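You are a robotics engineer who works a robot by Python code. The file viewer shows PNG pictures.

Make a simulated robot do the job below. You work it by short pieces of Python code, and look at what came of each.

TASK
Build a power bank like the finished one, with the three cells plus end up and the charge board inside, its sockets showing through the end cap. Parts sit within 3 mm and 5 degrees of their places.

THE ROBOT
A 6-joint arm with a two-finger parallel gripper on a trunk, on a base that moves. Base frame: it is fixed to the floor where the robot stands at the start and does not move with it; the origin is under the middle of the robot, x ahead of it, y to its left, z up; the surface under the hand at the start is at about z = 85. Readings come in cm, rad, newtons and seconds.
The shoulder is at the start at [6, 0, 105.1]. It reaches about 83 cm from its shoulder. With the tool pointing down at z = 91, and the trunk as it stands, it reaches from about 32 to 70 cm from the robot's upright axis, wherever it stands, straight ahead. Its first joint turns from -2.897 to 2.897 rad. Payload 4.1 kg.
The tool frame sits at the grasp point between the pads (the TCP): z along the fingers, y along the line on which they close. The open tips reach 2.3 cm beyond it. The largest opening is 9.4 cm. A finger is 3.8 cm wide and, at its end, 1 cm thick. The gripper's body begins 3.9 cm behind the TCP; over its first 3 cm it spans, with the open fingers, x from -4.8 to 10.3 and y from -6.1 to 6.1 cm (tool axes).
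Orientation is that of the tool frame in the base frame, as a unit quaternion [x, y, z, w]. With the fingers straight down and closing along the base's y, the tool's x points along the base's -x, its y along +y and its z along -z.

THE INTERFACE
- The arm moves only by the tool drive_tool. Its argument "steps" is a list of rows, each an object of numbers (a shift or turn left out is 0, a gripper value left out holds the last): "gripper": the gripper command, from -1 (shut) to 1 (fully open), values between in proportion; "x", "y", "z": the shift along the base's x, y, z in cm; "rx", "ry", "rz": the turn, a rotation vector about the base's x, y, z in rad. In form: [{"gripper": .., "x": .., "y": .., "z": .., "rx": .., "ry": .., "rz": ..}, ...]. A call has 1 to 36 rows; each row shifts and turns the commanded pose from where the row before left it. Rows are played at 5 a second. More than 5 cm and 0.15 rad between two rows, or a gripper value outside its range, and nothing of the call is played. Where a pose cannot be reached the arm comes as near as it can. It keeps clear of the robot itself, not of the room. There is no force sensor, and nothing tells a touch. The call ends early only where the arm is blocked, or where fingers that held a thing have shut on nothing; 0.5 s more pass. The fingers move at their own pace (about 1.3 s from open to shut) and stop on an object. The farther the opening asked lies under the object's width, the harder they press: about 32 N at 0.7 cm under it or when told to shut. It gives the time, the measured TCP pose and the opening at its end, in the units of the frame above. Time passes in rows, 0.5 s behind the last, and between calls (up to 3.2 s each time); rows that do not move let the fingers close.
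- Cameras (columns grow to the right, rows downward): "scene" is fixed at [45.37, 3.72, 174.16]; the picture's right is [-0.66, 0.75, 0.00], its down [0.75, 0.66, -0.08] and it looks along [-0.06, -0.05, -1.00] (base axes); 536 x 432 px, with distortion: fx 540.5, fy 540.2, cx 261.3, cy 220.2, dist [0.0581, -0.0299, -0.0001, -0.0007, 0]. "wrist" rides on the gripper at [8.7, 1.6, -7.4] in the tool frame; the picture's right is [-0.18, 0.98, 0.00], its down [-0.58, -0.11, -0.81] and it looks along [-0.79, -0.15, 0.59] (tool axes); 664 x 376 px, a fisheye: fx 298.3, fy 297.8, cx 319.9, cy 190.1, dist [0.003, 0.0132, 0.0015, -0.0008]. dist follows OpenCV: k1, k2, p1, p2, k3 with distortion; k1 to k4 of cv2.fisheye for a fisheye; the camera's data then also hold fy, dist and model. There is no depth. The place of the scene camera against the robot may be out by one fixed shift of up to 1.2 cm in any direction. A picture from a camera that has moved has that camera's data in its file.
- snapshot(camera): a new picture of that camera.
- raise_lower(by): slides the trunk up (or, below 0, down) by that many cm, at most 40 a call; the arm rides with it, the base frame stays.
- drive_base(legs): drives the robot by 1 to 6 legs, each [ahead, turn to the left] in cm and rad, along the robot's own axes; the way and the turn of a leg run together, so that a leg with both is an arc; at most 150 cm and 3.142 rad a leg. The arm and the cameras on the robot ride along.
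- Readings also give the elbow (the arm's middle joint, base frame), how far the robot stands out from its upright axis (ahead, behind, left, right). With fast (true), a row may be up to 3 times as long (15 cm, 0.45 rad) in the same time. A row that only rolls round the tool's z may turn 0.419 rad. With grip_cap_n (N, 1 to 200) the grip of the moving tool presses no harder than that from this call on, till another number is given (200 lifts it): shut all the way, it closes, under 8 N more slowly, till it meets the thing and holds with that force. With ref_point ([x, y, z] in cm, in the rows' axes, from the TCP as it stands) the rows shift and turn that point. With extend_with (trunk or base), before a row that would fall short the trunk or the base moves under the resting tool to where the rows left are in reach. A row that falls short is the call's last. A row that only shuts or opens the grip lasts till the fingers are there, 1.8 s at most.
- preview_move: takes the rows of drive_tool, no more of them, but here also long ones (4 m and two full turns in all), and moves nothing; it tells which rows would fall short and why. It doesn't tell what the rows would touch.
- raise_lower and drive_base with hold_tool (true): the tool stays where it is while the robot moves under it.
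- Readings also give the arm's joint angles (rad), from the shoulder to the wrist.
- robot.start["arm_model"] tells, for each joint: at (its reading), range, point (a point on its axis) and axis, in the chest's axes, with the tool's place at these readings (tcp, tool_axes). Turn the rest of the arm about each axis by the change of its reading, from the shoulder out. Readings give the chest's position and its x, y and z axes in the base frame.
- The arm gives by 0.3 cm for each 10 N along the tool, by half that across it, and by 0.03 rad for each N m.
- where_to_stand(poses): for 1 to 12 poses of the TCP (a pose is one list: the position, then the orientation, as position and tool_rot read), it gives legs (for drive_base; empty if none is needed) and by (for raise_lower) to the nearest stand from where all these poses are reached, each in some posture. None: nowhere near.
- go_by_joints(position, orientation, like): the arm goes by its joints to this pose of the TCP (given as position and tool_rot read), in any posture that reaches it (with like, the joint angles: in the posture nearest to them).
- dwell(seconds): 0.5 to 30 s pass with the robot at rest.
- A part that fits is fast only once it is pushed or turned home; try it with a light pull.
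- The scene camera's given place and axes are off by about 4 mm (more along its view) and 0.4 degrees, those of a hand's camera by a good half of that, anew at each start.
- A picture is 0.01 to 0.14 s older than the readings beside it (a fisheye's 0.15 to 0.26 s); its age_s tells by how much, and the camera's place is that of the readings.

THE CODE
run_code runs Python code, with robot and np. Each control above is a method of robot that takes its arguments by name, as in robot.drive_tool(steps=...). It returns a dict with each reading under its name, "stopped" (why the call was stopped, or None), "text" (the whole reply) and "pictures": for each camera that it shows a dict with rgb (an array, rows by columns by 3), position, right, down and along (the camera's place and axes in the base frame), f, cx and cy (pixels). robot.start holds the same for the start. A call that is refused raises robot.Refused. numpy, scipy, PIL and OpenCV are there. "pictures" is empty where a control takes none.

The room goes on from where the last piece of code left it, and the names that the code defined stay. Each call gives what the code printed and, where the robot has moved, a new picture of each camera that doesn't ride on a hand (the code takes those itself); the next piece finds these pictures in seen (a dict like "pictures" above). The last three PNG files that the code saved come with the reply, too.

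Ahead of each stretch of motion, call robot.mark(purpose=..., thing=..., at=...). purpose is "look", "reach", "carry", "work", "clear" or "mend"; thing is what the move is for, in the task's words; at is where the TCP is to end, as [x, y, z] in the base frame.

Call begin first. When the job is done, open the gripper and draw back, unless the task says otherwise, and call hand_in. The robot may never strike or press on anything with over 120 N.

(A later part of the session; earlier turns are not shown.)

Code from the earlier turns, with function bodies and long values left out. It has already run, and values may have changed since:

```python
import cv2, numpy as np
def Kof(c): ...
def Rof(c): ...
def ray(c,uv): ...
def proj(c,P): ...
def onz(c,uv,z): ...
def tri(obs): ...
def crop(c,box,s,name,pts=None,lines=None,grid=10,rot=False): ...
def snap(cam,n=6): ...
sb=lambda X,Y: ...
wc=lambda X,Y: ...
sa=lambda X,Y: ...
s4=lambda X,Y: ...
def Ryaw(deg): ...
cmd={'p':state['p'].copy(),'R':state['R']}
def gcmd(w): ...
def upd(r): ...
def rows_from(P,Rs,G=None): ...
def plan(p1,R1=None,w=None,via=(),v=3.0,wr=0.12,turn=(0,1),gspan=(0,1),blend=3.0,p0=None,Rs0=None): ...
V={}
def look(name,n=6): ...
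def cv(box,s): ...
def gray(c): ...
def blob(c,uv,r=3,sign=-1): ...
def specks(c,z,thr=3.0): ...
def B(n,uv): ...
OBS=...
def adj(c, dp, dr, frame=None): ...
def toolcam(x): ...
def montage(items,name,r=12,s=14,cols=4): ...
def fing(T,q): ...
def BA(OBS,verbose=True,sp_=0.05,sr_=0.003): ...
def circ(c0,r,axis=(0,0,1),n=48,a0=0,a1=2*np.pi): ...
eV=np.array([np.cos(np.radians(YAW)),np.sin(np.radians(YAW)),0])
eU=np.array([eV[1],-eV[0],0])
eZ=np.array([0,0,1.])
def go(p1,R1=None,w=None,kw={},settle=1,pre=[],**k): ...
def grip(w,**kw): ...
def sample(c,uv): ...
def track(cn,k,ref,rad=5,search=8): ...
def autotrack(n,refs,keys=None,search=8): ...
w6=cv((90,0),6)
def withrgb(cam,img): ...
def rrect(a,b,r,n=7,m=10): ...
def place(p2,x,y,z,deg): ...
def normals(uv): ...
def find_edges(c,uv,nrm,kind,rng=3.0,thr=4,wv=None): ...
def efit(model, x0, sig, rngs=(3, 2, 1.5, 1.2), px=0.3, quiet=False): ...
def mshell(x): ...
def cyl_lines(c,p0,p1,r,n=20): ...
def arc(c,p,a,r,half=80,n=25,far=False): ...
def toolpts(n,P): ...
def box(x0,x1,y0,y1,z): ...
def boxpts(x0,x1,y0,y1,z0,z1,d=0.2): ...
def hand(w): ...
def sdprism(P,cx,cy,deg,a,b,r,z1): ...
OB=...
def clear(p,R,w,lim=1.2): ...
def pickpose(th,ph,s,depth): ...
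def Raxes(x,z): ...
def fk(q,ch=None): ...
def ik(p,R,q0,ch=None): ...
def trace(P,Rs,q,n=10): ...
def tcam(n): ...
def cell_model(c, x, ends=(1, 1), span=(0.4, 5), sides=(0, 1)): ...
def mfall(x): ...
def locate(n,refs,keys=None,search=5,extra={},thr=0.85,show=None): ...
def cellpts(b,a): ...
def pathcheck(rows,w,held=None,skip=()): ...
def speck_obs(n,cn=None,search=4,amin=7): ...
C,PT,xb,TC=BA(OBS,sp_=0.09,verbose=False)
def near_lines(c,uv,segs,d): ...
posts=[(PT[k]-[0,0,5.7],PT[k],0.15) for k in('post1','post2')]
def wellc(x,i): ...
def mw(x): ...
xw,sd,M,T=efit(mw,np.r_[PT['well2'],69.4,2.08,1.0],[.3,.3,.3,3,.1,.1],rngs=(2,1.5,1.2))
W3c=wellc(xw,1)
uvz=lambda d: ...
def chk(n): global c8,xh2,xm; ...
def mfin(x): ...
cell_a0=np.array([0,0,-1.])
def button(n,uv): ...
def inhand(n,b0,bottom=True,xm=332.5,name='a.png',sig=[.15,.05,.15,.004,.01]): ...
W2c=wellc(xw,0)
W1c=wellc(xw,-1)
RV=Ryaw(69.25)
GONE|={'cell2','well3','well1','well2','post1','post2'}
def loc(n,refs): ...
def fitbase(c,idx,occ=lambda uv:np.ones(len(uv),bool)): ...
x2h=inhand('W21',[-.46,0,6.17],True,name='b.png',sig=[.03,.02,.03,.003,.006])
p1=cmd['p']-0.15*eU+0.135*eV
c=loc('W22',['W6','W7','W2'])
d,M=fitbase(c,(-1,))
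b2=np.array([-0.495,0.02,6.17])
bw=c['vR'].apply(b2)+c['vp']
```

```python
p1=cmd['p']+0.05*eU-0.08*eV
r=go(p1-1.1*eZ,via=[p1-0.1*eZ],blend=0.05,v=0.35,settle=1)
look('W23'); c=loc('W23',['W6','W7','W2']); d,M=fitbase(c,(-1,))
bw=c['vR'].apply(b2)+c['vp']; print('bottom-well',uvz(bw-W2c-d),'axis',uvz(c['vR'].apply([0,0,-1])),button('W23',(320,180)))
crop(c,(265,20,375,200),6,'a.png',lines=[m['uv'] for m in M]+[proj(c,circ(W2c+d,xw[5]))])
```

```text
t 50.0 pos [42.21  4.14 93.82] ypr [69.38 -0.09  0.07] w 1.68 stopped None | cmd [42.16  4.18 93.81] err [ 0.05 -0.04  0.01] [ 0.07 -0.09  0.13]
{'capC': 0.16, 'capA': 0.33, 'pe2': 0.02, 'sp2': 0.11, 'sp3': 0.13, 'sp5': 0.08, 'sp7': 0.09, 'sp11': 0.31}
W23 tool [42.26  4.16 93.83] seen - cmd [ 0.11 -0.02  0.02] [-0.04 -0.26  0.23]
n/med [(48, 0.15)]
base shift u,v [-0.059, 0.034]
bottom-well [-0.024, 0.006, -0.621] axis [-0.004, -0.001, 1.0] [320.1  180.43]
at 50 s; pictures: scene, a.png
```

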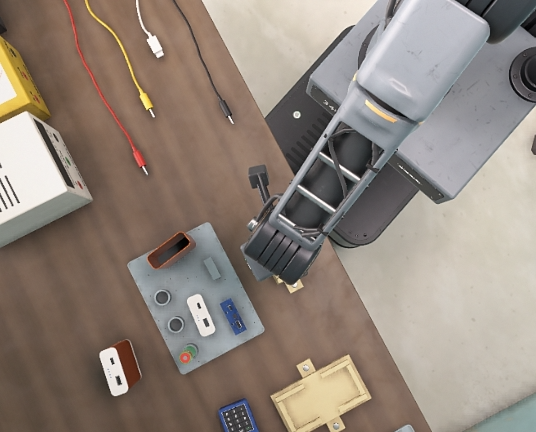

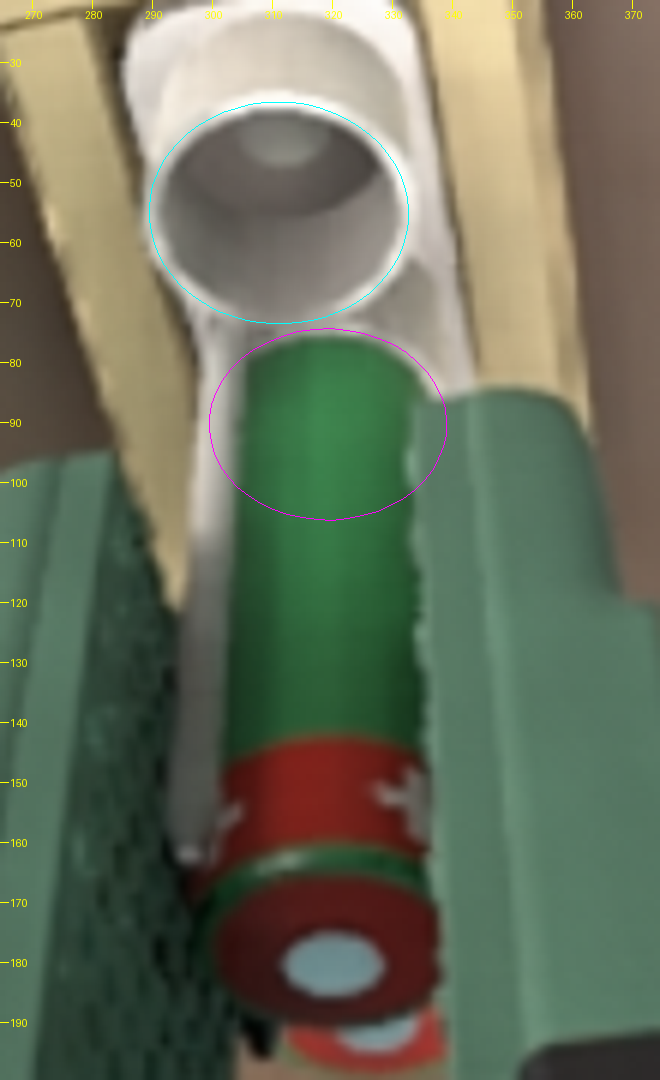

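```python
robot.mark(purpose='work',thing='second cell',at=[float(x) for x in cmd['p']-1.1*eZ])
r=go(cmd['p']+0.03*eU-1.3*eZ,v=0.5,settle=0)
look('W24',2); c=loc('W24',['W6','W7','W2'])
bt_=button('W24',(320,181)); bw=c['vR'].apply(b2)+c['vp']; print('bottom-well',uvz(bw-W2c-d),bt_)
crop(c,(265,20,375,220),5,'a.png')
if bw[2]-W2c[2]<-1.55 and bt_[1]<183.5:
    OB['c2']=(*W2c[:2],0,.92,.92,.91,93.1)
    robot.mark(purpose='clear',thing='second cell',at=[float(x) for x in cmd['p']+5*eZ])
    r=grip(3.0)
    g3=PT['cell3']-0.45*eV; g3[2]=91.75; hov=g3+[-0.12,0,3.4]
    robot.mark(purpose='reach',thing='third cell',at=[float(x) for x in g3])
    args=dict(v=2.8,via=[cmd['p']+[0,0,6.5],hov+[0,0,3.5]],blend=2.5)
    rows,_=plan(hov,RV,**args); print(pathcheck(rows,3.0))
    r=go(hov,RV,settle=2,**args)
    look('W25'); c=loc('W25',['W17','W2']); print('cell3 in tool',c['vR'].inv().apply(PT['cell3']-c['vp']))
    crop(c,(0,0,664,376),2,'b.png',grid=50)
```

```text
t 51.3 pos [42.15  4.28 92.83] ypr [69.48 -0.09  0.07] w 1.68 stopped None | cmd [42.19  4.17 92.51] err [-0.04  0.11  0.32] [ 0.07 -0.09  0.23]
{'capC': 0.14, 'capA': 0.54, 'sp2': 0.12, 'sp3': 0.22, 'sp5': 0.14, 'sp7': 0.24, 'sp11': 0.26}
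W24 tool [42.27  4.16 92.84] seen - cmd [ 0.09 -0.    0.33] [ 0.06 -0.27  0.28]
bottom-well [-0.018, 0.025, -1.607] [320.28 180.41]
t 52.3 pos [42.24  4.12 92.4 ] ypr [69.06 -0.09  0.06] w 3.02 stopped None | cmd [42.19  4.17 92.51] err [ 0.05 -0.05 -0.11] [ 0.07 -0.09 -0.19]
{'fing/post1': (0.65, 1), 'fing/post2': (0.61, 0), 'fing/c3': (0.58, 1), 'fing/c2': (0.41, 0), 'fing/t3': (0.97, 12)}
t 55.4 pos [63.02  3.82 95.24] ypr [69.06 -0.09  0.06] w 3.02 stopped None | cmd [62.97  3.86 95.15] err [ 0.05 -0.04  0.09] [ 0.07 -0.09 -0.19]
{'screw2': 0.24, 'earA': 0.13, 'earB': 0.23, 'ps1': 0.56, 'pe1': 0.07, 'pe2': 0.45, 'pc1': 0.37, 'ind': 0.03, 'sp3': 0.2, 'sp8': 0.07, 'sp11': 0.11}
W25 tool [63.22  3.84 95.15] seen - cmd [ 0.24 -0.02 -0.  ] [ 0.02 -0.1  -0.24]
cell3 in tool [-0.42  0.13  3.2 ]
at 55 s; pictures: scene, a.png, b.png
```

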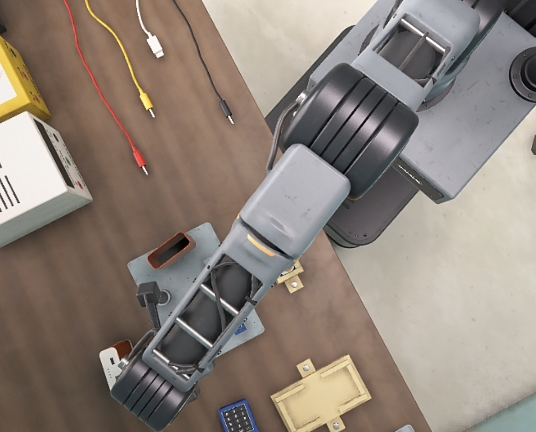

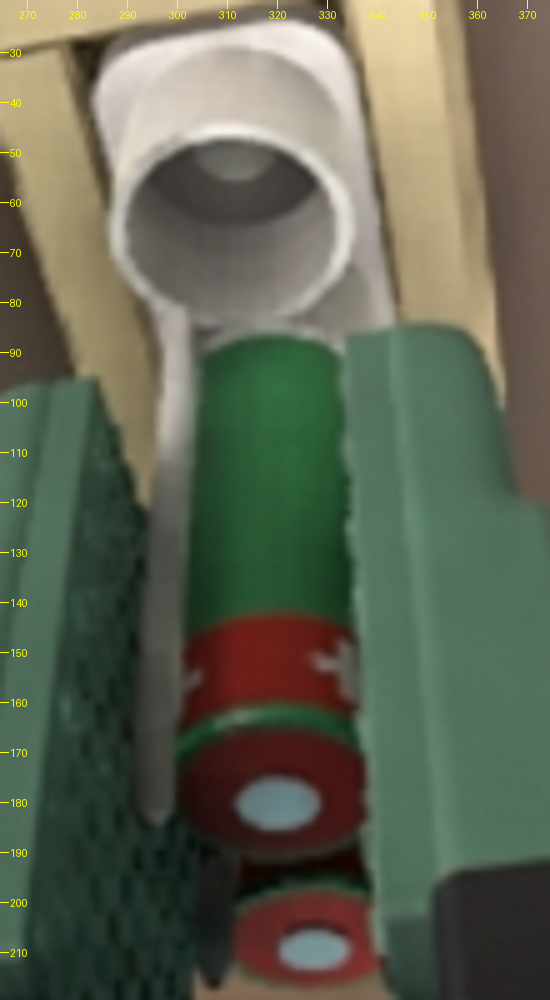

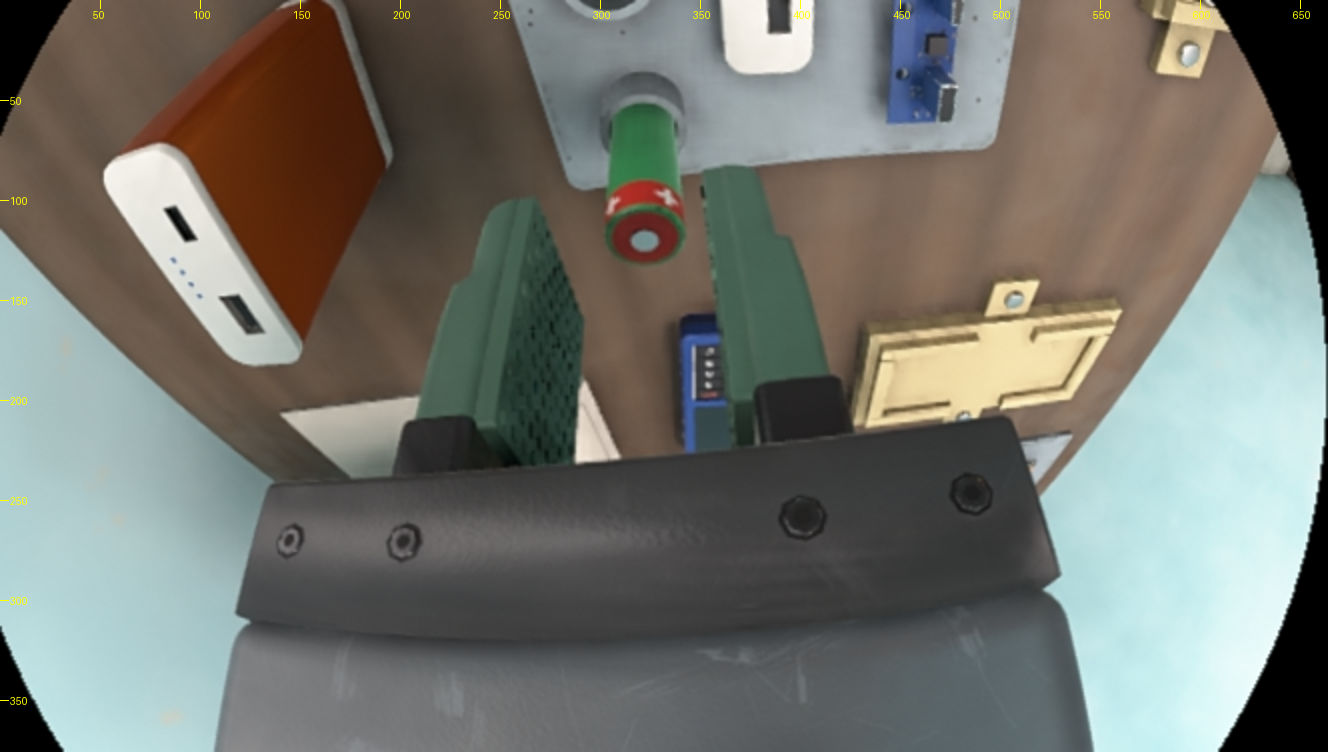

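```python
for k,uv in C['W25']['good'].items(): OBS[k]['W25']=uv
p1=cmd['p']-0.12*eU-0.05*eV-3.4*eZ
robot.mark(purpose='reach',thing='third cell',at=[float(x) for x in p1])
r=go(p1,v=1.4,settle=1)
look('W26',3); c=loc('W26',['W25','W17']); t3=c['vR'].inv().apply(PT['cell3']-c['vp']); print('cell3 in tool',t3,proj(c,PT['cell3']),button('W26',(320,179)))
GONE|={'cell3'}
if abs(t3[1])<0.08:
    b3=np.array([t3[0]-0.03,0.02,t3[2]+6.42]); tg=np.r_[W1c[:2],94.75]-RV.apply(b3)-[0.17,-0.15,0]-0.05*eU-0.1*eV
    robot.mark(purpose='carry',thing='third cell',at=[float(tg[0]),float(tg[1]),92.8])
    r=grip(0)
    look('W27',3); c=loc('W27',['W25','W17']); t3=c['vR'].inv().apply(PT['cell3']-c['vp']); print('cell3 in tool',t3,proj(c,PT['cell3']),button('W27',(320,179)))
    OB.pop('t3',None)
    pre=[dict(z=z) for z in(0.25,0.5,0.65,0.7)]; p0=cmd['p']+[0,0,2.1]
    r=go(tg,RV,settle=2,pre=pre,p0=p0,v=2.2,via=[p0+[0,0,7.6]],blend=5)
    look('W28'); c=loc('W28',['W6','W7','W2']); d,M=fitbase(c,(-1,))
    x3h=inhand('W28',[t3[0],0,t3[2]+6.42],True,name='b.png',sig=[.03,.02,.03,.003,.006])
    b3=np.array([x3h[0],0.02,t3[2]+6.42]); bw=c['vR'].apply(b3)+c['vp']; print('bottom-well',uvz(bw-W1c-d),'axis',uvz(c['vR'].apply([0,0,-1])))
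    crop(c,(285,0,355,100),10,'a.png',lines=[m['uv'] for m in M])
```

```text
t 56.7 pos [63.06  3.8  91.72] ypr [69.06 -0.09  0.06] w 3.02 stopped None | cmd [62.84  3.86 91.75] err [ 0.22 -0.06 -0.03] [ 0.07 -0.09 -0.19]
{'screw2': 0.14, 'earA': 0.21, 'earB': 0.26, 'ps1': 0.63, 'pe1': 0.15, 'pe2': 0.35, 'pc1': 0.3, 'ind': 0.3, 'sp3': 0.25, 'sp8': 0.05, 'sp11': 0.19}
W26 tool [63.16  3.84 91.95] seen - cmd [ 0.31 -0.02  0.2 ] [-0.02 -0.06 -0.2 ]
cell3 in tool [-0.45  0.07  0.01] [[321.81 174.48]] [321.17 175.61]
t 57.7 pos [63.06  3.81 91.72] ypr [69.06 -0.09  0.06] w 1.74 stopped None | cmd [62.84  3.86 91.75] err [ 0.22 -0.05 -0.03] [ 0.07 -0.09 -0.19]
{'screw2': 0.13, 'earA': 0.17, 'earB': 0.33, 'ps1': 0.86, 'pe1': 0.38, 'pe2': 0.75, 'pc1': 0.32, 'ind': 0.14, 'sp3': 0.26, 'sp8': 0.06, 'sp11': 0.1}
W27 tool [63.16  3.84 91.67] seen - cmd [ 0.32 -0.02 -0.08] [-0.03 -0.13 -0.24]
cell3 in tool [-0.45  0.08 -0.28] [[322.03 180.35]] [320.08 181.92]
t 62.0 pos [ 41.39   2.28 101.11] ypr [69.06 -0.09  0.06] w 1.74 stopped None | cmd [ 41.36   2.21 101.18] err [ 0.03  0.07 -0.07] [ 0.07 -0.09 -0.19]
{'capC': 0.11, 'capA': 0.21, 'b1': 0.7, 'sp2': 0.22, 'sp3': 0.26, 'sp5': 0.14, 'sp7': 0.21}
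W28 tool [ 41.63   2.15 101.13] seen - cmd [ 0.27 -0.06 -0.04] [ 0.05 -0.35 -0.27]
n/med [(48, 0.09)]
base shift u,v [-0.039, 0.046]
n/med [(19, 0.33), (0, None), (24, 0.23), (20, 0.13), (29, 0.11)]
W28 in hand [-0.529, 0.037, 6.111] tilt y,x [-0.27  0.58] 0.30778582752152694 [0.01 0.01 0.02 0.   0.   0.  ]
bottom-well [0.087, 0.038, 6.709] axis [-0.005, -0.003, 1.0]
at 62 s; pictures: scene, b.png, a.png
```

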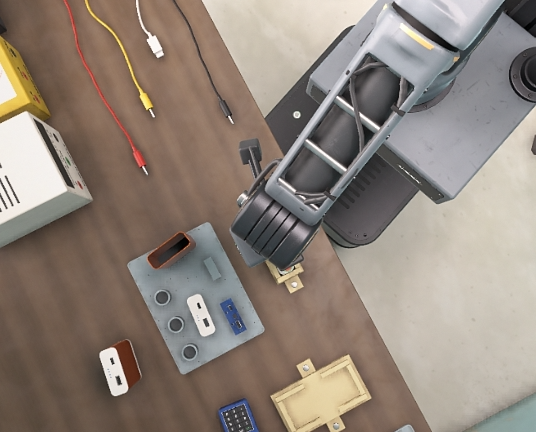

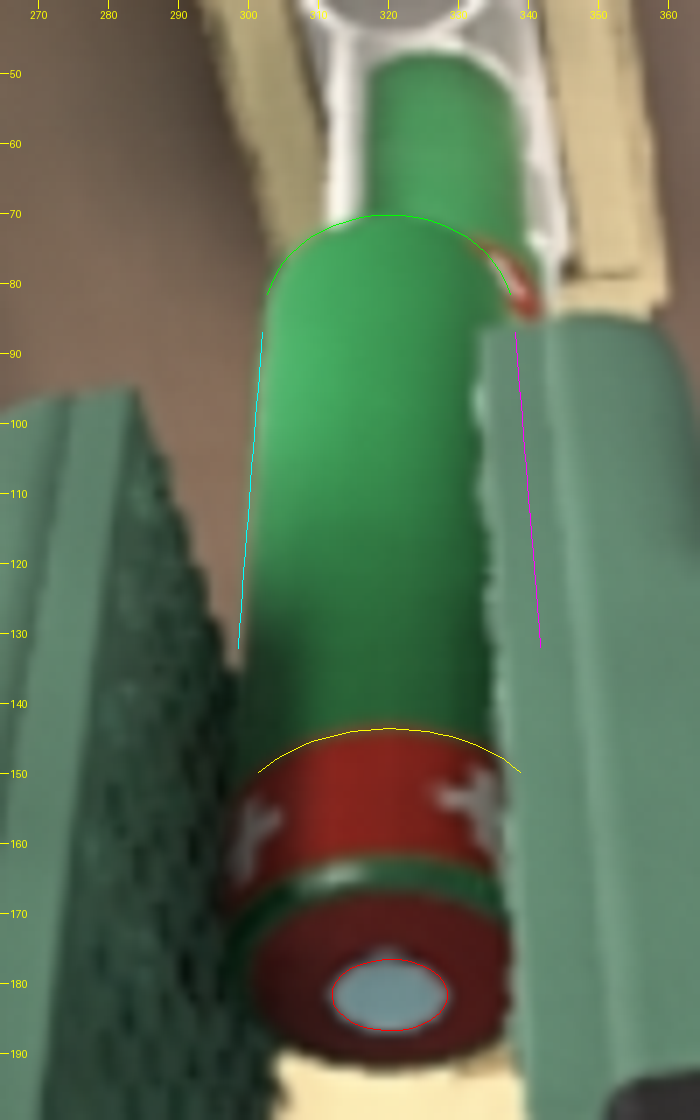

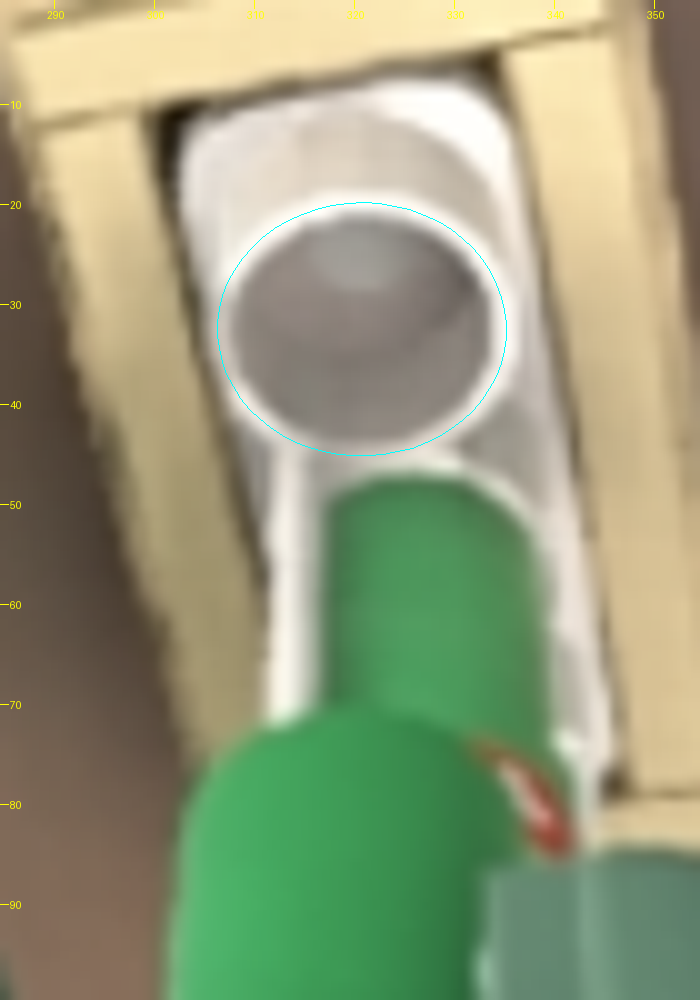

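```python
p1=cmd['p']-0.05*eU-0.09*eV
r=go(p1-6.35*eZ,via=[p1-0.3*eZ],blend=0.2,v=1.1,settle=2)
look('W29'); c=loc('W29',['W6','W7','W2']); d,M=fitbase(c,(-1,),lambda uv:(uv[:,1]<72))
b3=np.array([-0.51,0.02,6.13]); bw=c['vR'].apply(b3)+c['vp']; print('bottom-well',uvz(bw-W1c-d),'axis',uvz(c['vR'].apply([0,0,-1])),button('W29',(320,181)))
crop(c,(275,10,365,200),6,'a.png',lines=[m['uv'] for m in M])
```

```text
t 64.1 pos [41.38  2.14 94.62] ypr [69.06 -0.09  0.06] w 1.74 stopped None | cmd [41.28  2.15 94.83] err [ 0.1  -0.01 -0.21] [ 0.07 -0.09 -0.19]
{'capC': 0.29, 'capA': 0.42, 'pe2': 0.33, 'b1': 1.71, 'screw1': 1.24, 'sp2': 0.81, 'sp3': 0.73, 'sp5': 0.28, 'sp7': 0.33, 'sp11': 0.55}
W29 tool [41.51  1.96 94.7 ] seen - cmd [ 0.23 -0.18 -0.13] [ 0.36 -0.41  0.03]
n/med [(10, 0.13)]
base shift u,v [0.043, -0.057]
bottom-well [-0.051, -0.064, 0.289] axis [-0.004, -0.008, 1.0] [320.09 181.83]
at 64 s; pictures: scene, a.png
```

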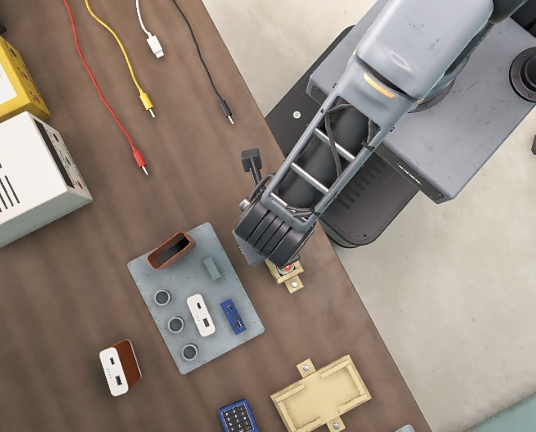

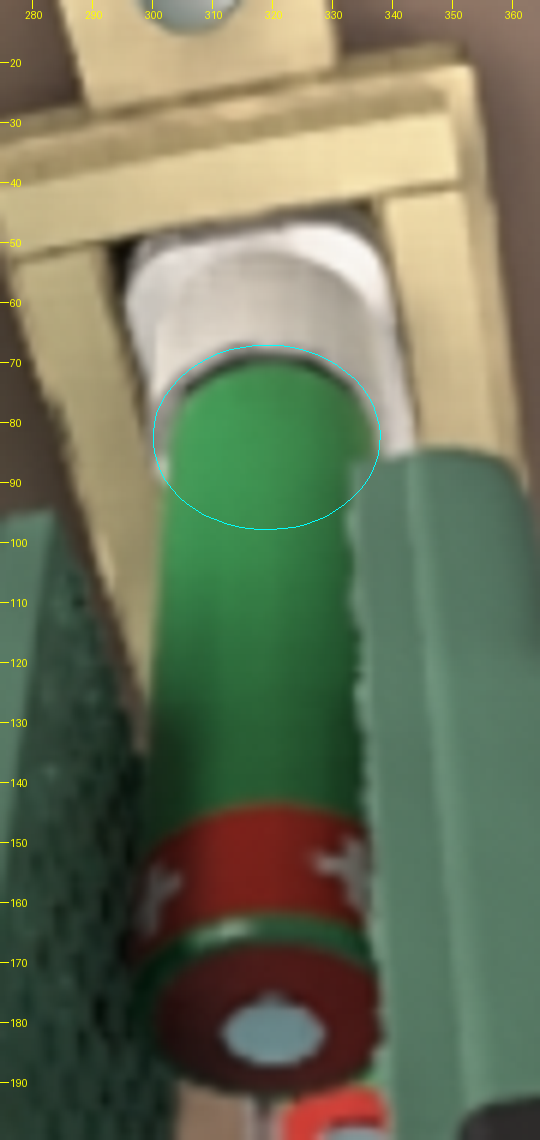

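```python
GONE|={'b1','b2','b4','screw1','ps1'}
c=loc('W29',['W6','W7','W2'])
# nest corners as added landmarks, from the views already located
w28=cv((285,0),10); w29=cv((275,10),6)
def fitinner(c,i,occ):
    def m(x):
        ctr=wellc(xw,i)+x[0]*eU+x[1]*eV
        return [dict(c=c,uv=arc(c,ctr,eZ,x[2],50),kind=1,thr=3,mask=occ),dict(c=c,uv=arc(c,ctr-[0,0,x[3]],eZ,x[4],70),kind='edge',thr=2)]
    return m
for n in('W22','W23','W28','W29'):
    cc=C[n]; m=fitinner(cc,-1,lambda uv:np.ones(len(uv),bool))
    n0=normals(m([0,0,.94,1.7,1.07])[0]['uv'])[12]; sg=1 if n0[1]<0 else -1
    def mm(x):
        M=m(x); M[0]['kind']=sg; return M
    x,sd,M,T=efit(mm,[-.04,.03,.935,1.75,1.07],[.2,.2,.002,.1,.002],rngs=(2,1.5,1.2)); print(n,x.round(3).tolist())
bw=c['vR'].apply(b3)+c['vp']; print('bottom-well(no shift)',uvz(bw-W1c))
crop(c,(290,40,350,100),16,'a.png',lines=[k['uv'] for k in M])
```

```text
{'capC': 0.16, 'capA': 0.37, 'pe2': 0.2, 'sp2': 0.16, 'sp3': 0.48, 'sp5': 0.11, 'sp7': 0.06, 'sp11': 0.29}
W29 tool [41.44  2.08 94.78] seen - cmd [ 0.16 -0.06 -0.04] [ 0.12 -0.3  -0.34]
n/med [(25, 0.05), (24, 0.1)]
W22 [-0.019, 0.002, 0.935, 1.677, 1.07]
n/med [(25, 0.06), (25, 0.07)]
W23 [-0.063, 0.02, 0.935, 1.681, 1.07]
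n/med [(25, 0.12), (21, 0.2)]
W28 [-0.033, 0.058, 0.935, 1.722, 1.07]
n/med [(25, 0.1), (24, 0.16)]
W29 [-0.056, 0.048, 0.935, 1.66, 1.07]
bottom-well(no shift) [-0.11, -0.058, 0.37]
at 64 s; pictures: a.png
```

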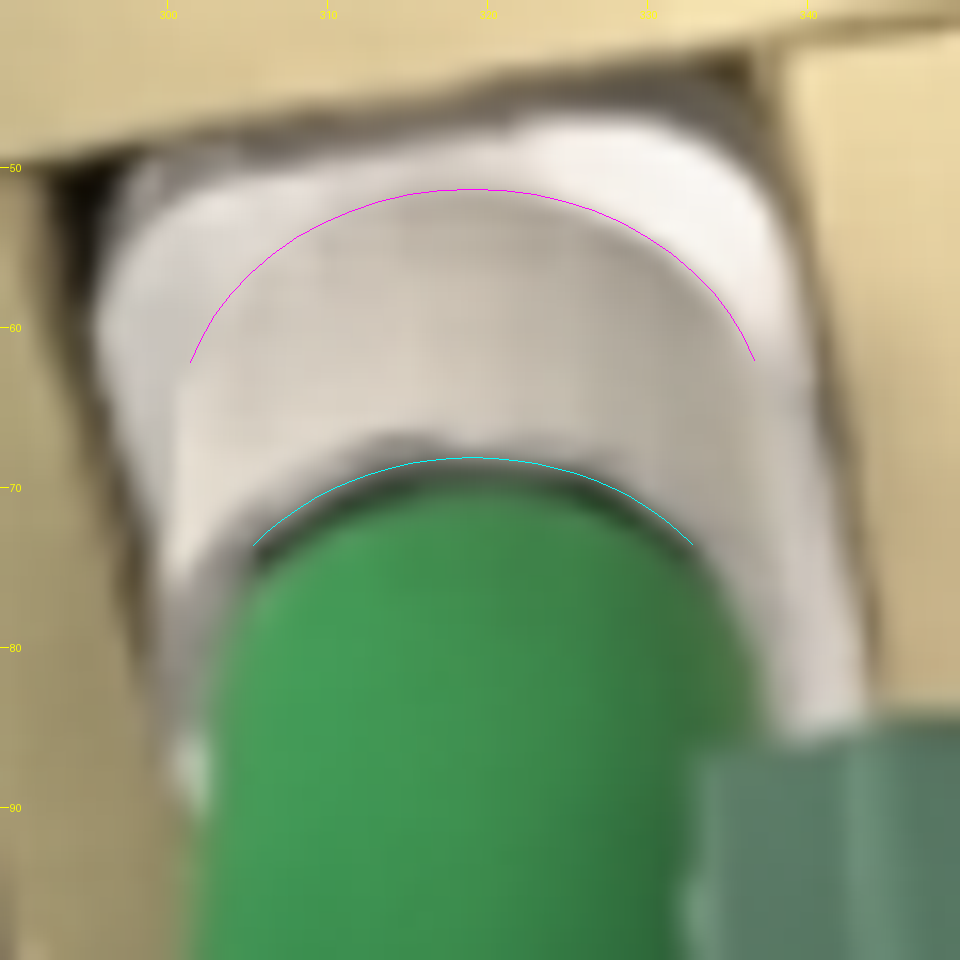

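```python
def off3(n):
    look(n); cc=loc(n,['W6','W7','W2']); m=fitinner(cc,-1,lambda uv:np.ones(len(uv),bool))
    def mm(x): return m([x[0],x[1],.935,1.67,1.07])[1:]
    x,sd,M,T=efit(mm,[-.05,.045],[.2,.2],rngs=(2,1.5,1.2)); bw=cc['vR'].apply(b3)+cc['vp']; e=bw-W1c-x[0]*eU-x[1]*eV
    print('base',x.round(3).tolist(),'bottom-well',uvz(e),button(n,(320,181))); crop(cc,(275,10,365,225),5,'a.png',lines=[k['uv'] for k in M]); return e
r=go(cmd['p']+0.055*eU+0.11*eV-0.17*eZ,settle=1)
e=off3('W30')
if np.linalg.norm(e[:2])<0.055:
    r=go(cmd['p']-np.r_[e[:2],0]-0.8*eZ,v=0.35,settle=1)
    e=off3('W31')
```

```text
t 64.6 pos [41.35  2.15 94.69] ypr [69.06 -0.09  0.06] w 1.74 stopped None | cmd [41.37  2.23 94.66] err [-0.02 -0.08  0.03] [ 0.07 -0.09 -0.19]
{'capC': 0.07, 'capA': 0.3, 'pe2': 0.21, 'sp2': 0.12, 'sp3': 0.52, 'sp5': 0.31}
W30 tool [41.46  2.11 94.73] seen - cmd [ 0.09 -0.12  0.08] [ 0.15 -0.32 -0.31]
n/med [(24, 0.13)]
base [-0.042, 0.052] bottom-well [-0.061, -0.079, 0.324] [320.11 181.86]
at 65 s; pictures: scene, a.png
```

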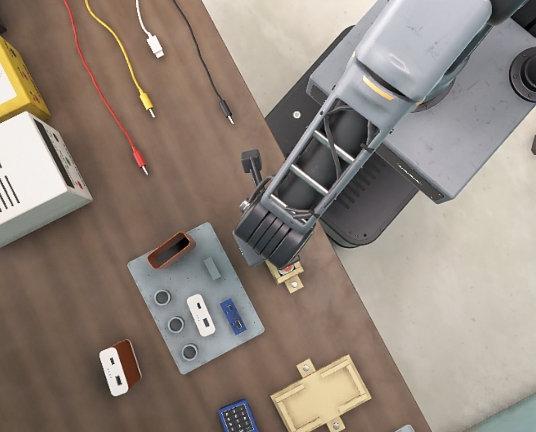

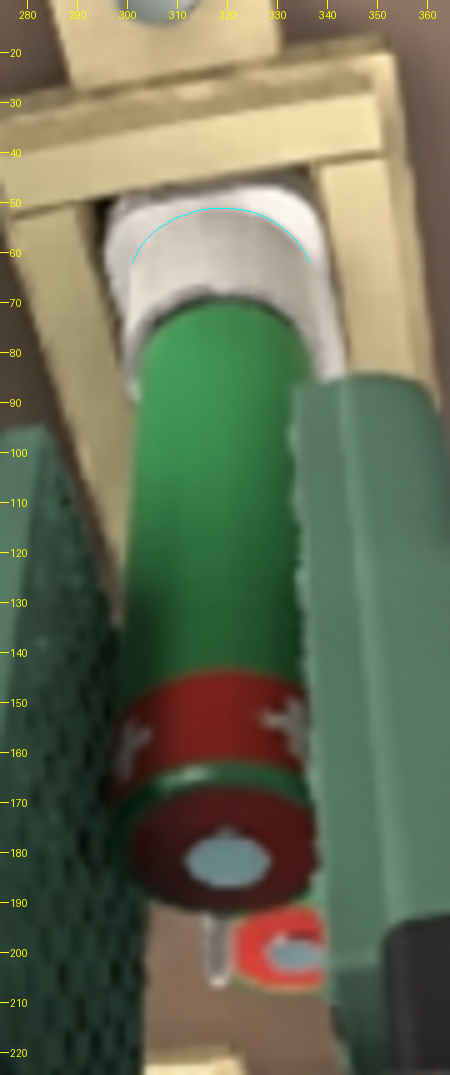

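```python
upd(robot.dwell(seconds=0.5))
e=off3('W30')
if np.linalg.norm(e[:2])<0.06:
    r=go(cmd['p']-np.r_[e[:2],0]-0.8*eZ,v=0.35,settle=2)
    e=off3('W31')
```

```text
t 65.1 pos [41.34  2.14 94.7 ] ypr [69.06 -0.09  0.06] w 1.74 stopped None | cmd [41.37  2.23 94.66] err [-0.03 -0.09  0.04] [ 0.07 -0.09 -0.19]
{'capC': 0.03, 'capA': 0.05, 'pe2': 0.22, 'sp2': 0.06, 'sp3': 0.14, 'sp5': 0.16, 'sp7': 0.22}
W30 tool [41.52  2.18 94.62] seen - cmd [ 0.15 -0.05 -0.04] [ 0.09 -0.27 -0.33]
n/med [(25, 0.11)]
base [-0.046, 0.059] bottom-well [-0.03, -0.003, 0.204] [320.11 181.85]
t 66.6 pos [41.36  2.28 93.92] ypr [69.06 -0.09  0.06] w 1.74 stopped None | cmd [41.4   2.22 93.86] err [-0.04  0.06  0.06] [ 0.07 -0.09 -0.19]
{'capC': 0.17, 'capA': 0.52, 'sp2': 0.03, 'sp3': 0.3, 'sp5': 0.19}
W31 tool [41.6   2.21 93.73] seen - cmd [ 0.2  -0.01 -0.13] [ 0.   -0.41 -0.18]
n/med [(25, 0.13)]
base [-0.016, 0.015] bottom-well [0.019, 0.095, -0.683] [320.11 181.89]
at 67 s; pictures: scene, a.png
```

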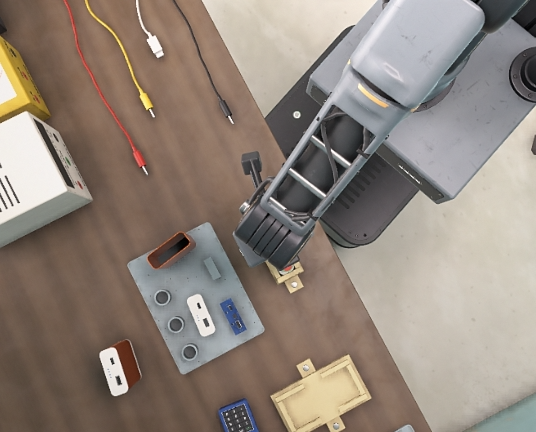

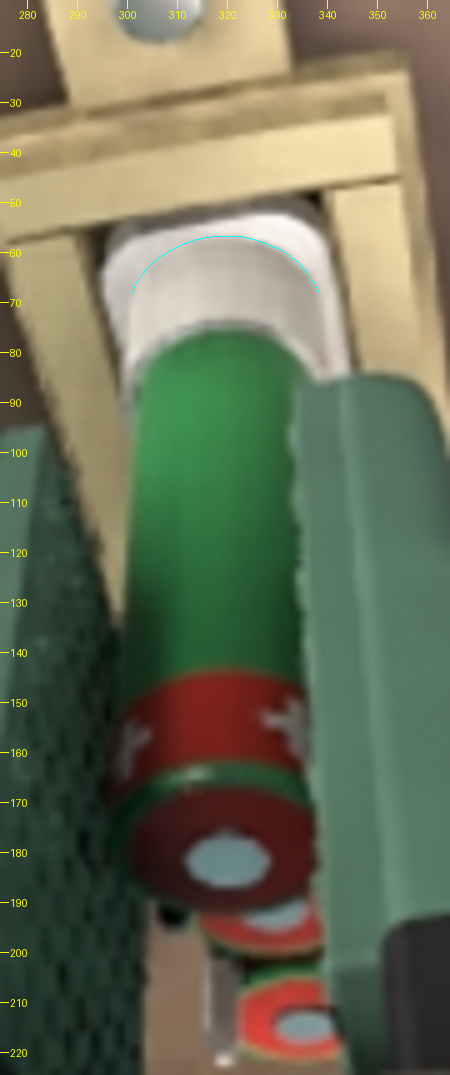

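```python
robot.mark(purpose='work',thing='third cell',at=[float(x) for x in cmd['p']-1.0*eZ])
r=go(cmd['p']-0.03*eV-1.25*eZ,v=0.5,settle=1)
e=off3('W32')
c=C['W32']; print('cell tops',proj(c,[np.r_[(W-0.04*eU+.04*eV)[:2],93.07] for W in(W1c,W2c,W3c)]))
def rect_edges(a,b,n=14):
    t=np.linspace(-.9,.9,n); t2=np.linspace(-.95,.95,2*n)
    return [np.c_[np.full(n,a),b*t],np.c_[-a*t2,np.full(2*n,b)],np.c_[np.full(n,-a),-b*t],np.c_[a*t2,np.full(2*n,-b)]]
def mb(x):
    M=[]
    for n in('S0','W2','W3','W6','W17','W21','W22','W19'):
        cc=C[n]
        for E in rect_edges(x[4],x[5]):
            P=place(E,x[0],x[1],x[2],x[3]); out=P.mean(0)-x[:3]
            if out@(cc['position']-P.mean(0))>0: P=P-[0,0,x[6]]
            M.append(dict(c=cc,uv=proj(cc,P),kind='edge'))
    return M
xbd,sd,M,T=efit(mb,[54.68,5.72,86.35,68.6,2.8,.98,.12],[.3,.3,.3,3,.2,.2,.05],rngs=(2,1.5,1.2)); print(xbd.round(3).tolist(),sd)
crop(C['W17'],(425,40,485,130),12,'b.png',lines=[m['uv'] for m in M[16:20]])
crop(C['W27'],(430,0,510,120),10,'c.png')
```

```text
t 67.9 pos [41.49  2.2  92.8 ] ypr [69.06 -0.09  0.06] w 1.74 stopped None | cmd [41.39  2.19 92.61] err [0.1  0.01 0.19] [ 0.07 -0.09 -0.19]
{'capC': 0.16, 'capA': 0.39, 'sp2': 0.2, 'sp3': 0.12, 'sp5': 0.07, 'sp7': 0.4}
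W32 tool [41.57  2.19 92.77] seen - cmd [ 0.18 -0.    0.16] [ 0.09 -0.29 -0.19]
n/med [(22, 0.15)]
base [-0.038, 0.013] bottom-well [0.009, 0.07, -1.643] [320.24 181.86]
cell tops [[320.3  181.67]
 [329.37 210.71]
 [336.25 232.79]]
n/med [(14, 0.1), (28, 0.09), (14, 0.08), (27, 0.11), (11, 0.16), (22, 0.26), (12, 0.47), (27, 0.23), (11, 0.14), (24, 0.25), (11, 0.3), (28, 0.14), (10, 0.24), (27, 0.2), (14, 0.28), (28, 0.12), (12, 0.12), (22, 0.25), (13, 0.25), (27, 0.25), (10, 0.23), (28, 0.37), (14, 0.18), (28, 0.07), (11, 0.36), (15, 0.56), (12, 0.41), (28, 0.22), (10, 0.17), (23, 0.23), (11, 0.27), (28, 0.23)]
[54.737, 5.764, 86.286, 68.915, 2.795, 0.998, 0.019] [0.   0.   0.01 0.07 0.01 0.   0.02]
at 68 s; pictures: scene, a.png, b.png, c.png
```

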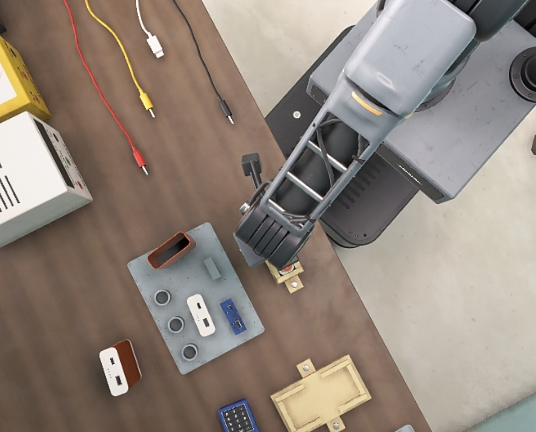

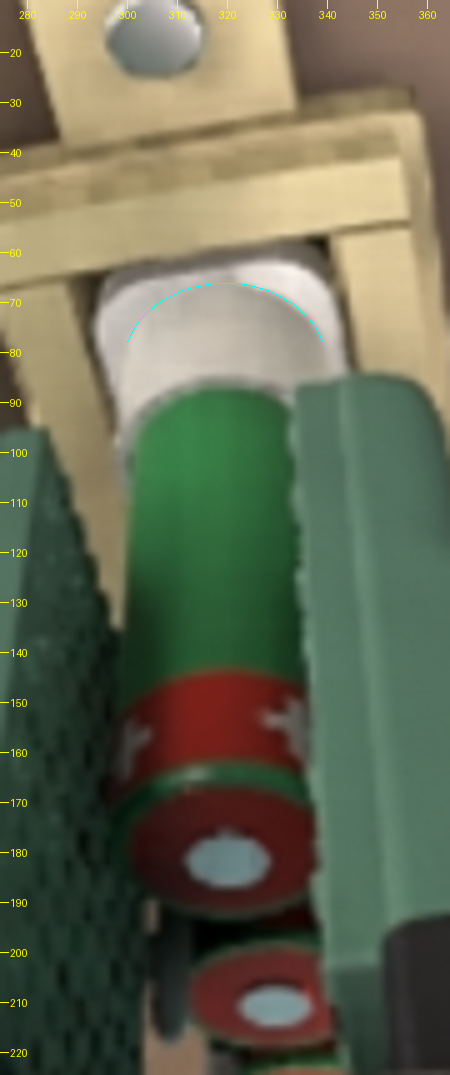

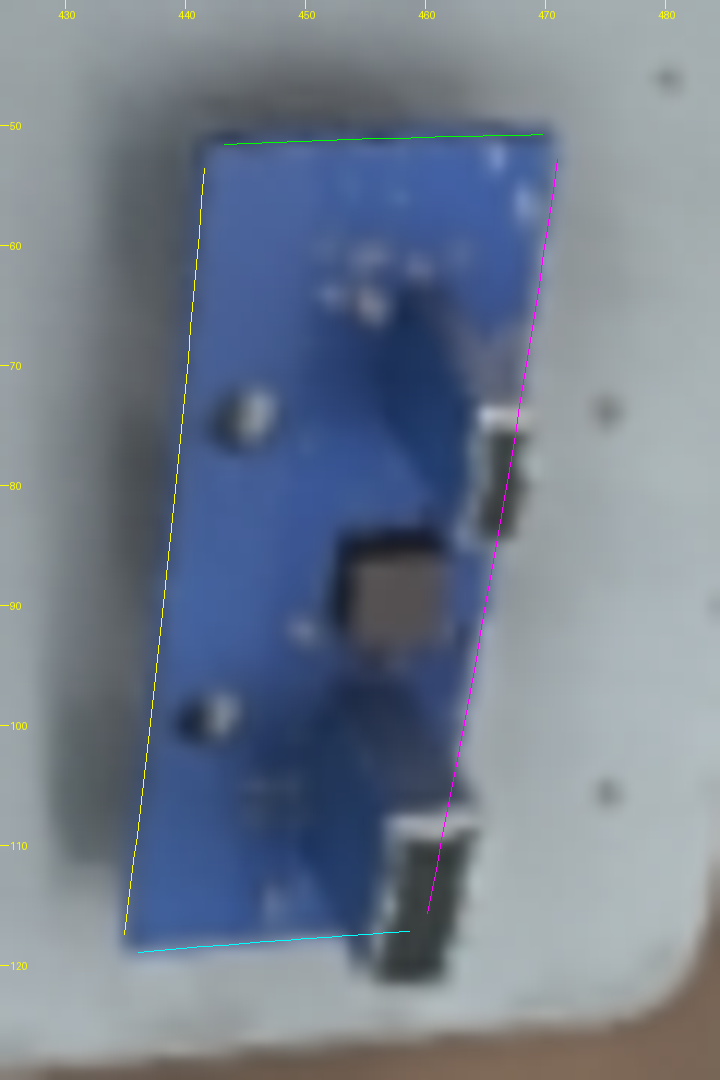

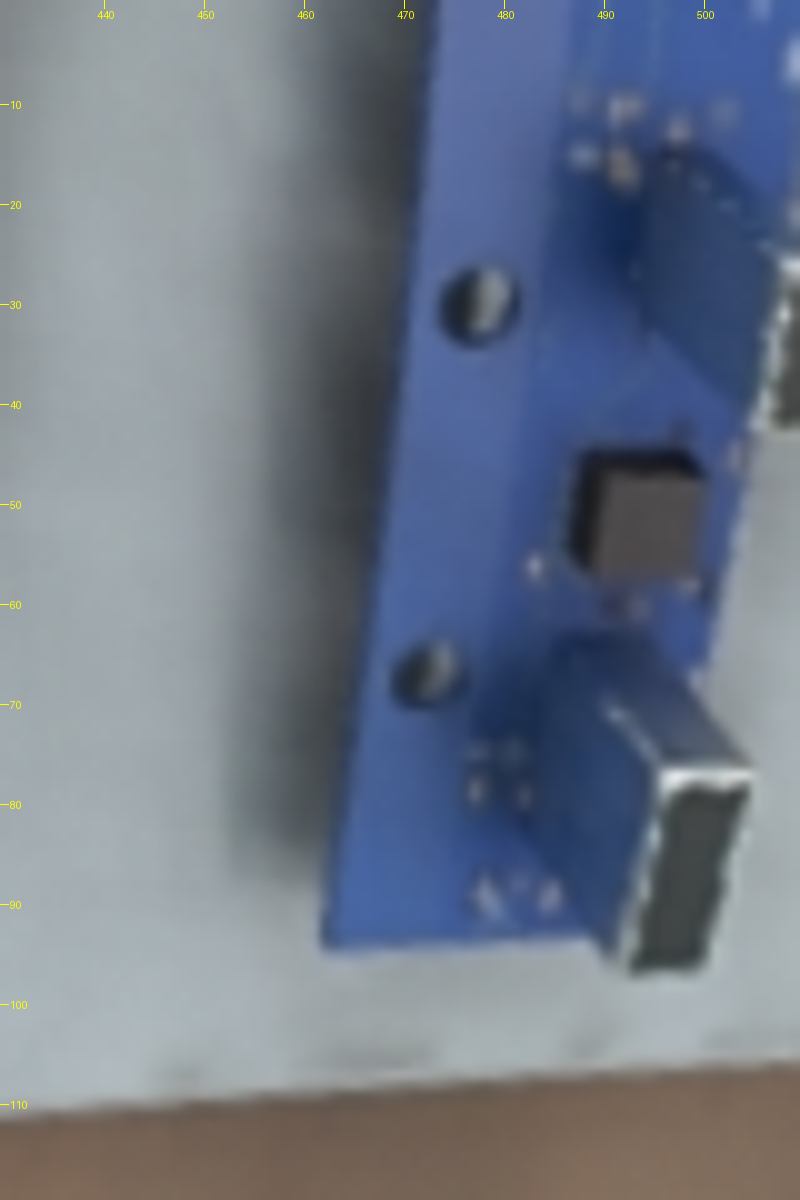

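```python
w27=cv((430,0),10); w17=cv((425,40),12)
bdir=np.array([np.cos(np.radians(xbd[3])),np.sin(np.radians(xbd[3])),0]); bu=np.array([bdir[1],-bdir[0],0])
for nm,a,b,s_ in(('h1',w27(480,306),w17(244,419),w6(1031,398)),('h2',w27(429,677),w17(210,716),w6(1071,513)),('usbA',w27(684,875),w17(425,905),w6(1124,573))):
    P,res=tri([(C['W27'],np.array(a)),(C['W17'],np.array(b)),(C['W6'],np.array(s_))]); dd=P-xbd[:3]; print(nm,P,round(dd@bu,3),round(dd@bdir,3),res)
OB['c1']=(*W1c[:2],0,.92,.92,.91,93.1); OB['cap']=(57.72,1.68,66,3.37,1.28,.75,86.5)
RB=Ryaw(xbd[3]+0.1); gb=np.r_[xbd[:2],88.26]; hov=gb+[-0.17,0.02,2.4]
args=dict(v=2.6,via=[cmd['p']+[0,0,5.5],hov+[0,0,7]],blend=2.5)
rows,_=plan(hov,RB,2.7,**args); print(pathcheck(rows+[dict(z=-2.4)],2.8))
robot.mark(purpose='clear',thing='third cell',at=[float(x) for x in cmd['p']+5*eZ])
r=grip(2.75)
robot.mark(purpose='reach',thing='charge board',at=[float(x) for x in gb])
r=go(hov,RB,settle=2,**args)
look('W33'); c=loc('W33',['W17','W2','W6']); print('board in tool',c['vR'].inv().apply(xbd[:3]-c['vp']),c['vR'].inv().apply(bdir).round(4).tolist())
crop(c,(0,0,664,376),2,'a.png',grid=50); crop(c,(270,20,370,140),9,'b.png',lines=[proj(c,place(E,*xbd[:4])) for E in rect_edges(*xbd[4:6])])
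```

```text
h1 [54.95  4.56 86.26] 0.633 -1.042 [array([-0.1, -0.2]), array([0. , 0.2]), array([ 0. , -0.1])]
h2 [55.7   6.51 86.27] 0.633 1.039 [array([-0. , -0.5]), array([-0. ,  0.5]), array([ 0.1, -0.1])]
usbA [54.98  7.12 87.68] -0.263 1.35 [array([0.2, 0. ]), array([-0.2,  0.2]), array([ 0. , -0.2])]
{'fing/post1': (0.5, 0), 'fing/c2': (0.46, 0), 'fing/c1': (0.27, 0), 'fing/cap': (0.72, 12), 'fing/tray': (0.43, 12), 'fing/table': (0.86, 12)}
t 68.7 pos [41.49  2.29 92.44] ypr [69.06 -0.09  0.06] w 2.7 stopped None | cmd [41.39  2.19 92.61] err [ 0.1   0.1  -0.17] [ 0.07 -0.09 -0.19]
t 71.7 pos [54.56  5.84 90.7 ] ypr [69.06 -0.09  0.06] w 2.7 stopped None | cmd [54.57  5.78 90.66] err [-0.01  0.06  0.04] [ 0.06 -0.09  0.05]
{'capC': 3.93, 'capA': 0.26, 'screw2': 0.21, 'earA': 0.84, 'earB': 0.29, 'pe1': 4.1, 'pe2': 0.87, 'sp3': 0.1, 'sp6': 0.2, 'sp9': 0.19, 'sp11': 0.24, 'sp12': 0.09}
W33 tool [54.84  5.78 90.69] seen - cmd [ 0.28 -0.    0.03] [ 0.07 -0.17 -0.02]
board in tool [0.07 0.1  4.4 ] [-1.0, -0.0014, 0.0022]
at 72 s; pictures: scene, a.png, b.png
```

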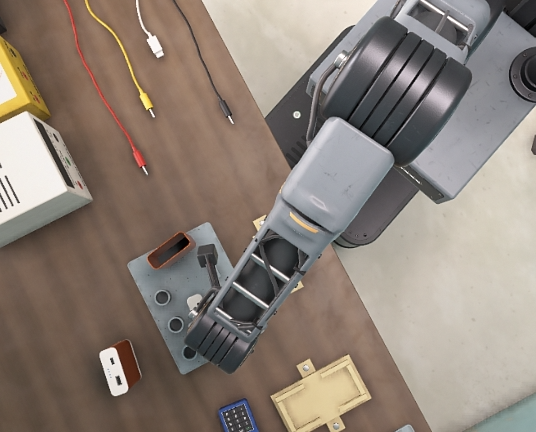

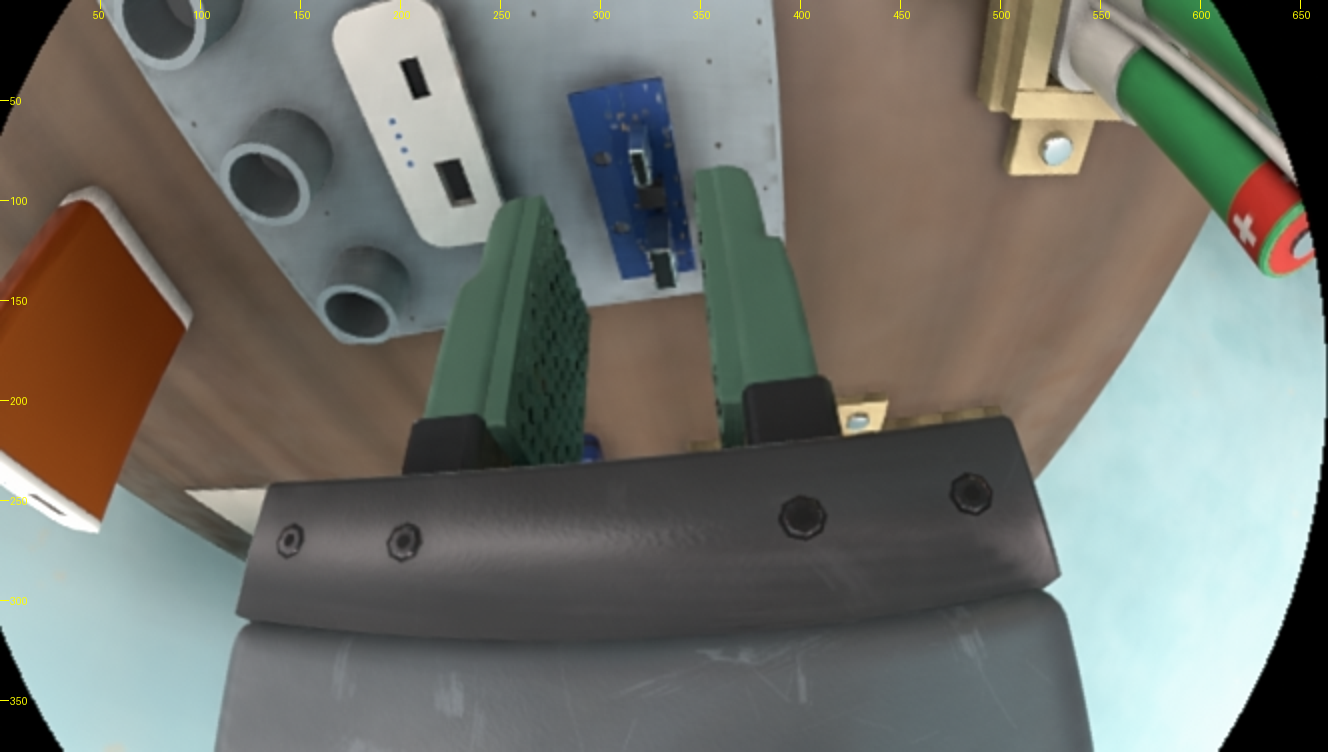

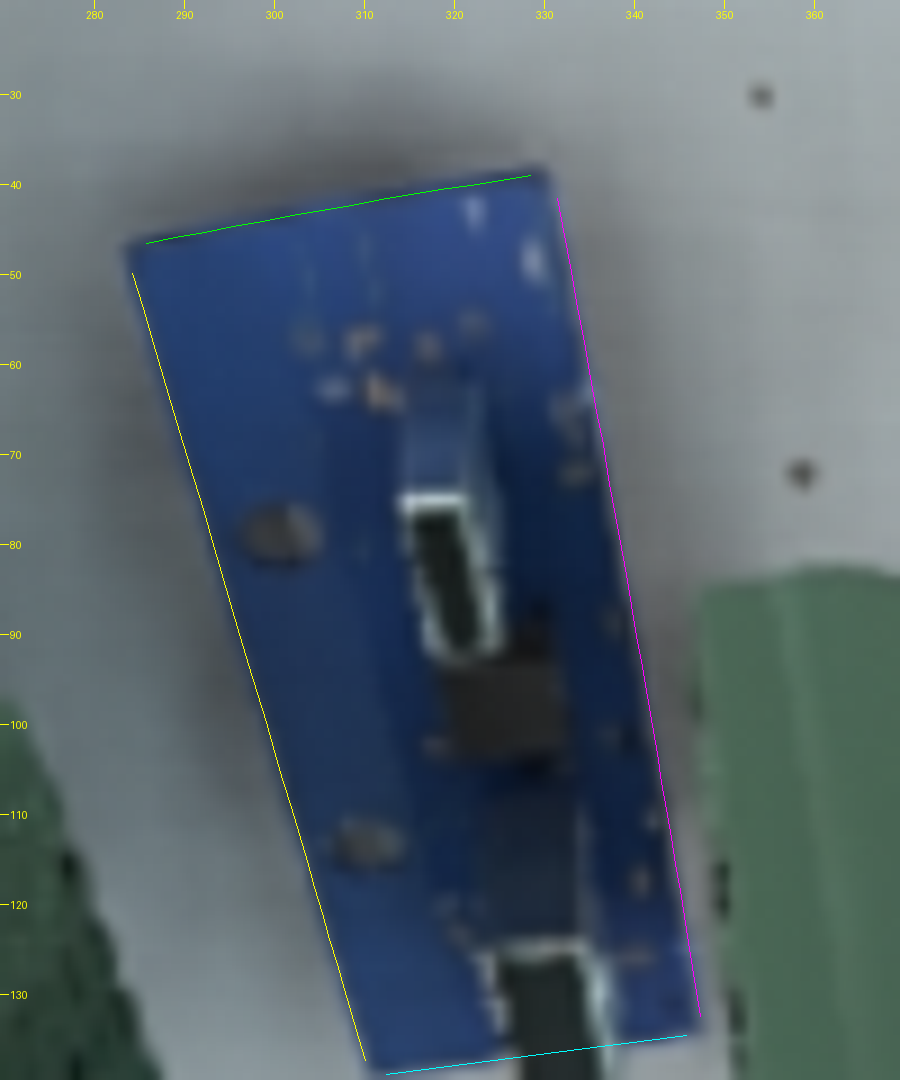

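```python
p1=cmd['p']-0.11*eU-0.04*eV-2.43*eZ
robot.mark(purpose='reach',thing='charge board',at=[float(x) for x in p1])
r=go(p1,v=0.9,settle=2)
GONE|={'pe1'}
look('W34'); c=loc('W34',['W17','W2','W6']); tb=c['vR'].inv().apply(xbd[:3]-c['vp']); print('board in tool',tb,c['vR'].inv().apply(bdir).round(4).tolist())
crop(c,(260,55,370,185),8,'a.png',lines=[proj(c,place(E,*xbd[:4])) for E in rect_edges(*xbd[4:6])])
if 1.8<tb[2]<2.03:
    robot.mark(purpose='carry',thing='charge board',at=[float(W2c[0]),float(W2c[1]),95.2])
    r=grip(0,grip_cap_n=14)
    look('W35'); c=loc('W35',['W17','W2','W6']); tb=c['vR'].inv().apply(xbd[:3]-c['vp']); print('board in tool',tb)
    crop(c,(260,55,370,185),8,'b.png',lines=[proj(c,place(E,*xbd[:4])) for E in rect_edges(*xbd[4:6])])
```

```text
t 73.2 pos [54.48  5.68 88.16] ypr [69.06 -0.09  0.06] w 2.7 stopped None | cmd [54.45  5.78 88.23] err [ 0.03 -0.1  -0.07] [ 0.06 -0.09  0.05]
{'capC': 0.21, 'capA': 0.99, 'earA': 0.85, 'earB': 0.35, 'sp6': 0.31, 'sp9': 0.14, 'sp11': 0.29, 'sp12': 0.11}
W34 tool [54.6   5.77 88.22] seen - cmd [ 0.15 -0.01 -0.01] [ 0.12 -0.19 -0.05]
board in tool [-0.04 -0.13  1.93] [-1.0, -0.0009, 0.0032]
t 74.4 pos [54.44  5.67 88.15] ypr [69.06 -0.25  0.04] w 1.97 stopped None | cmd [54.45  5.78 88.23] err [-0.01 -0.11 -0.08] [ 0.04 -0.25  0.05]
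{'capC': 4.78, 'capA': 0.92, 'screw2': 0.4, 'earA': 0.4, 'earB': 0.33, 'sp6': 0.56, 'sp9': 0.23, 'sp11': 0.41, 'sp12': 0.23}
W35 tool [54.55  5.71 88.21] seen - cmd [ 0.1  -0.08 -0.02] [ 0.13 -0.24 -0.06]
board in tool [-0.11 -0.15  1.92]
at 74 s; pictures: scene, a.png, b.png
```

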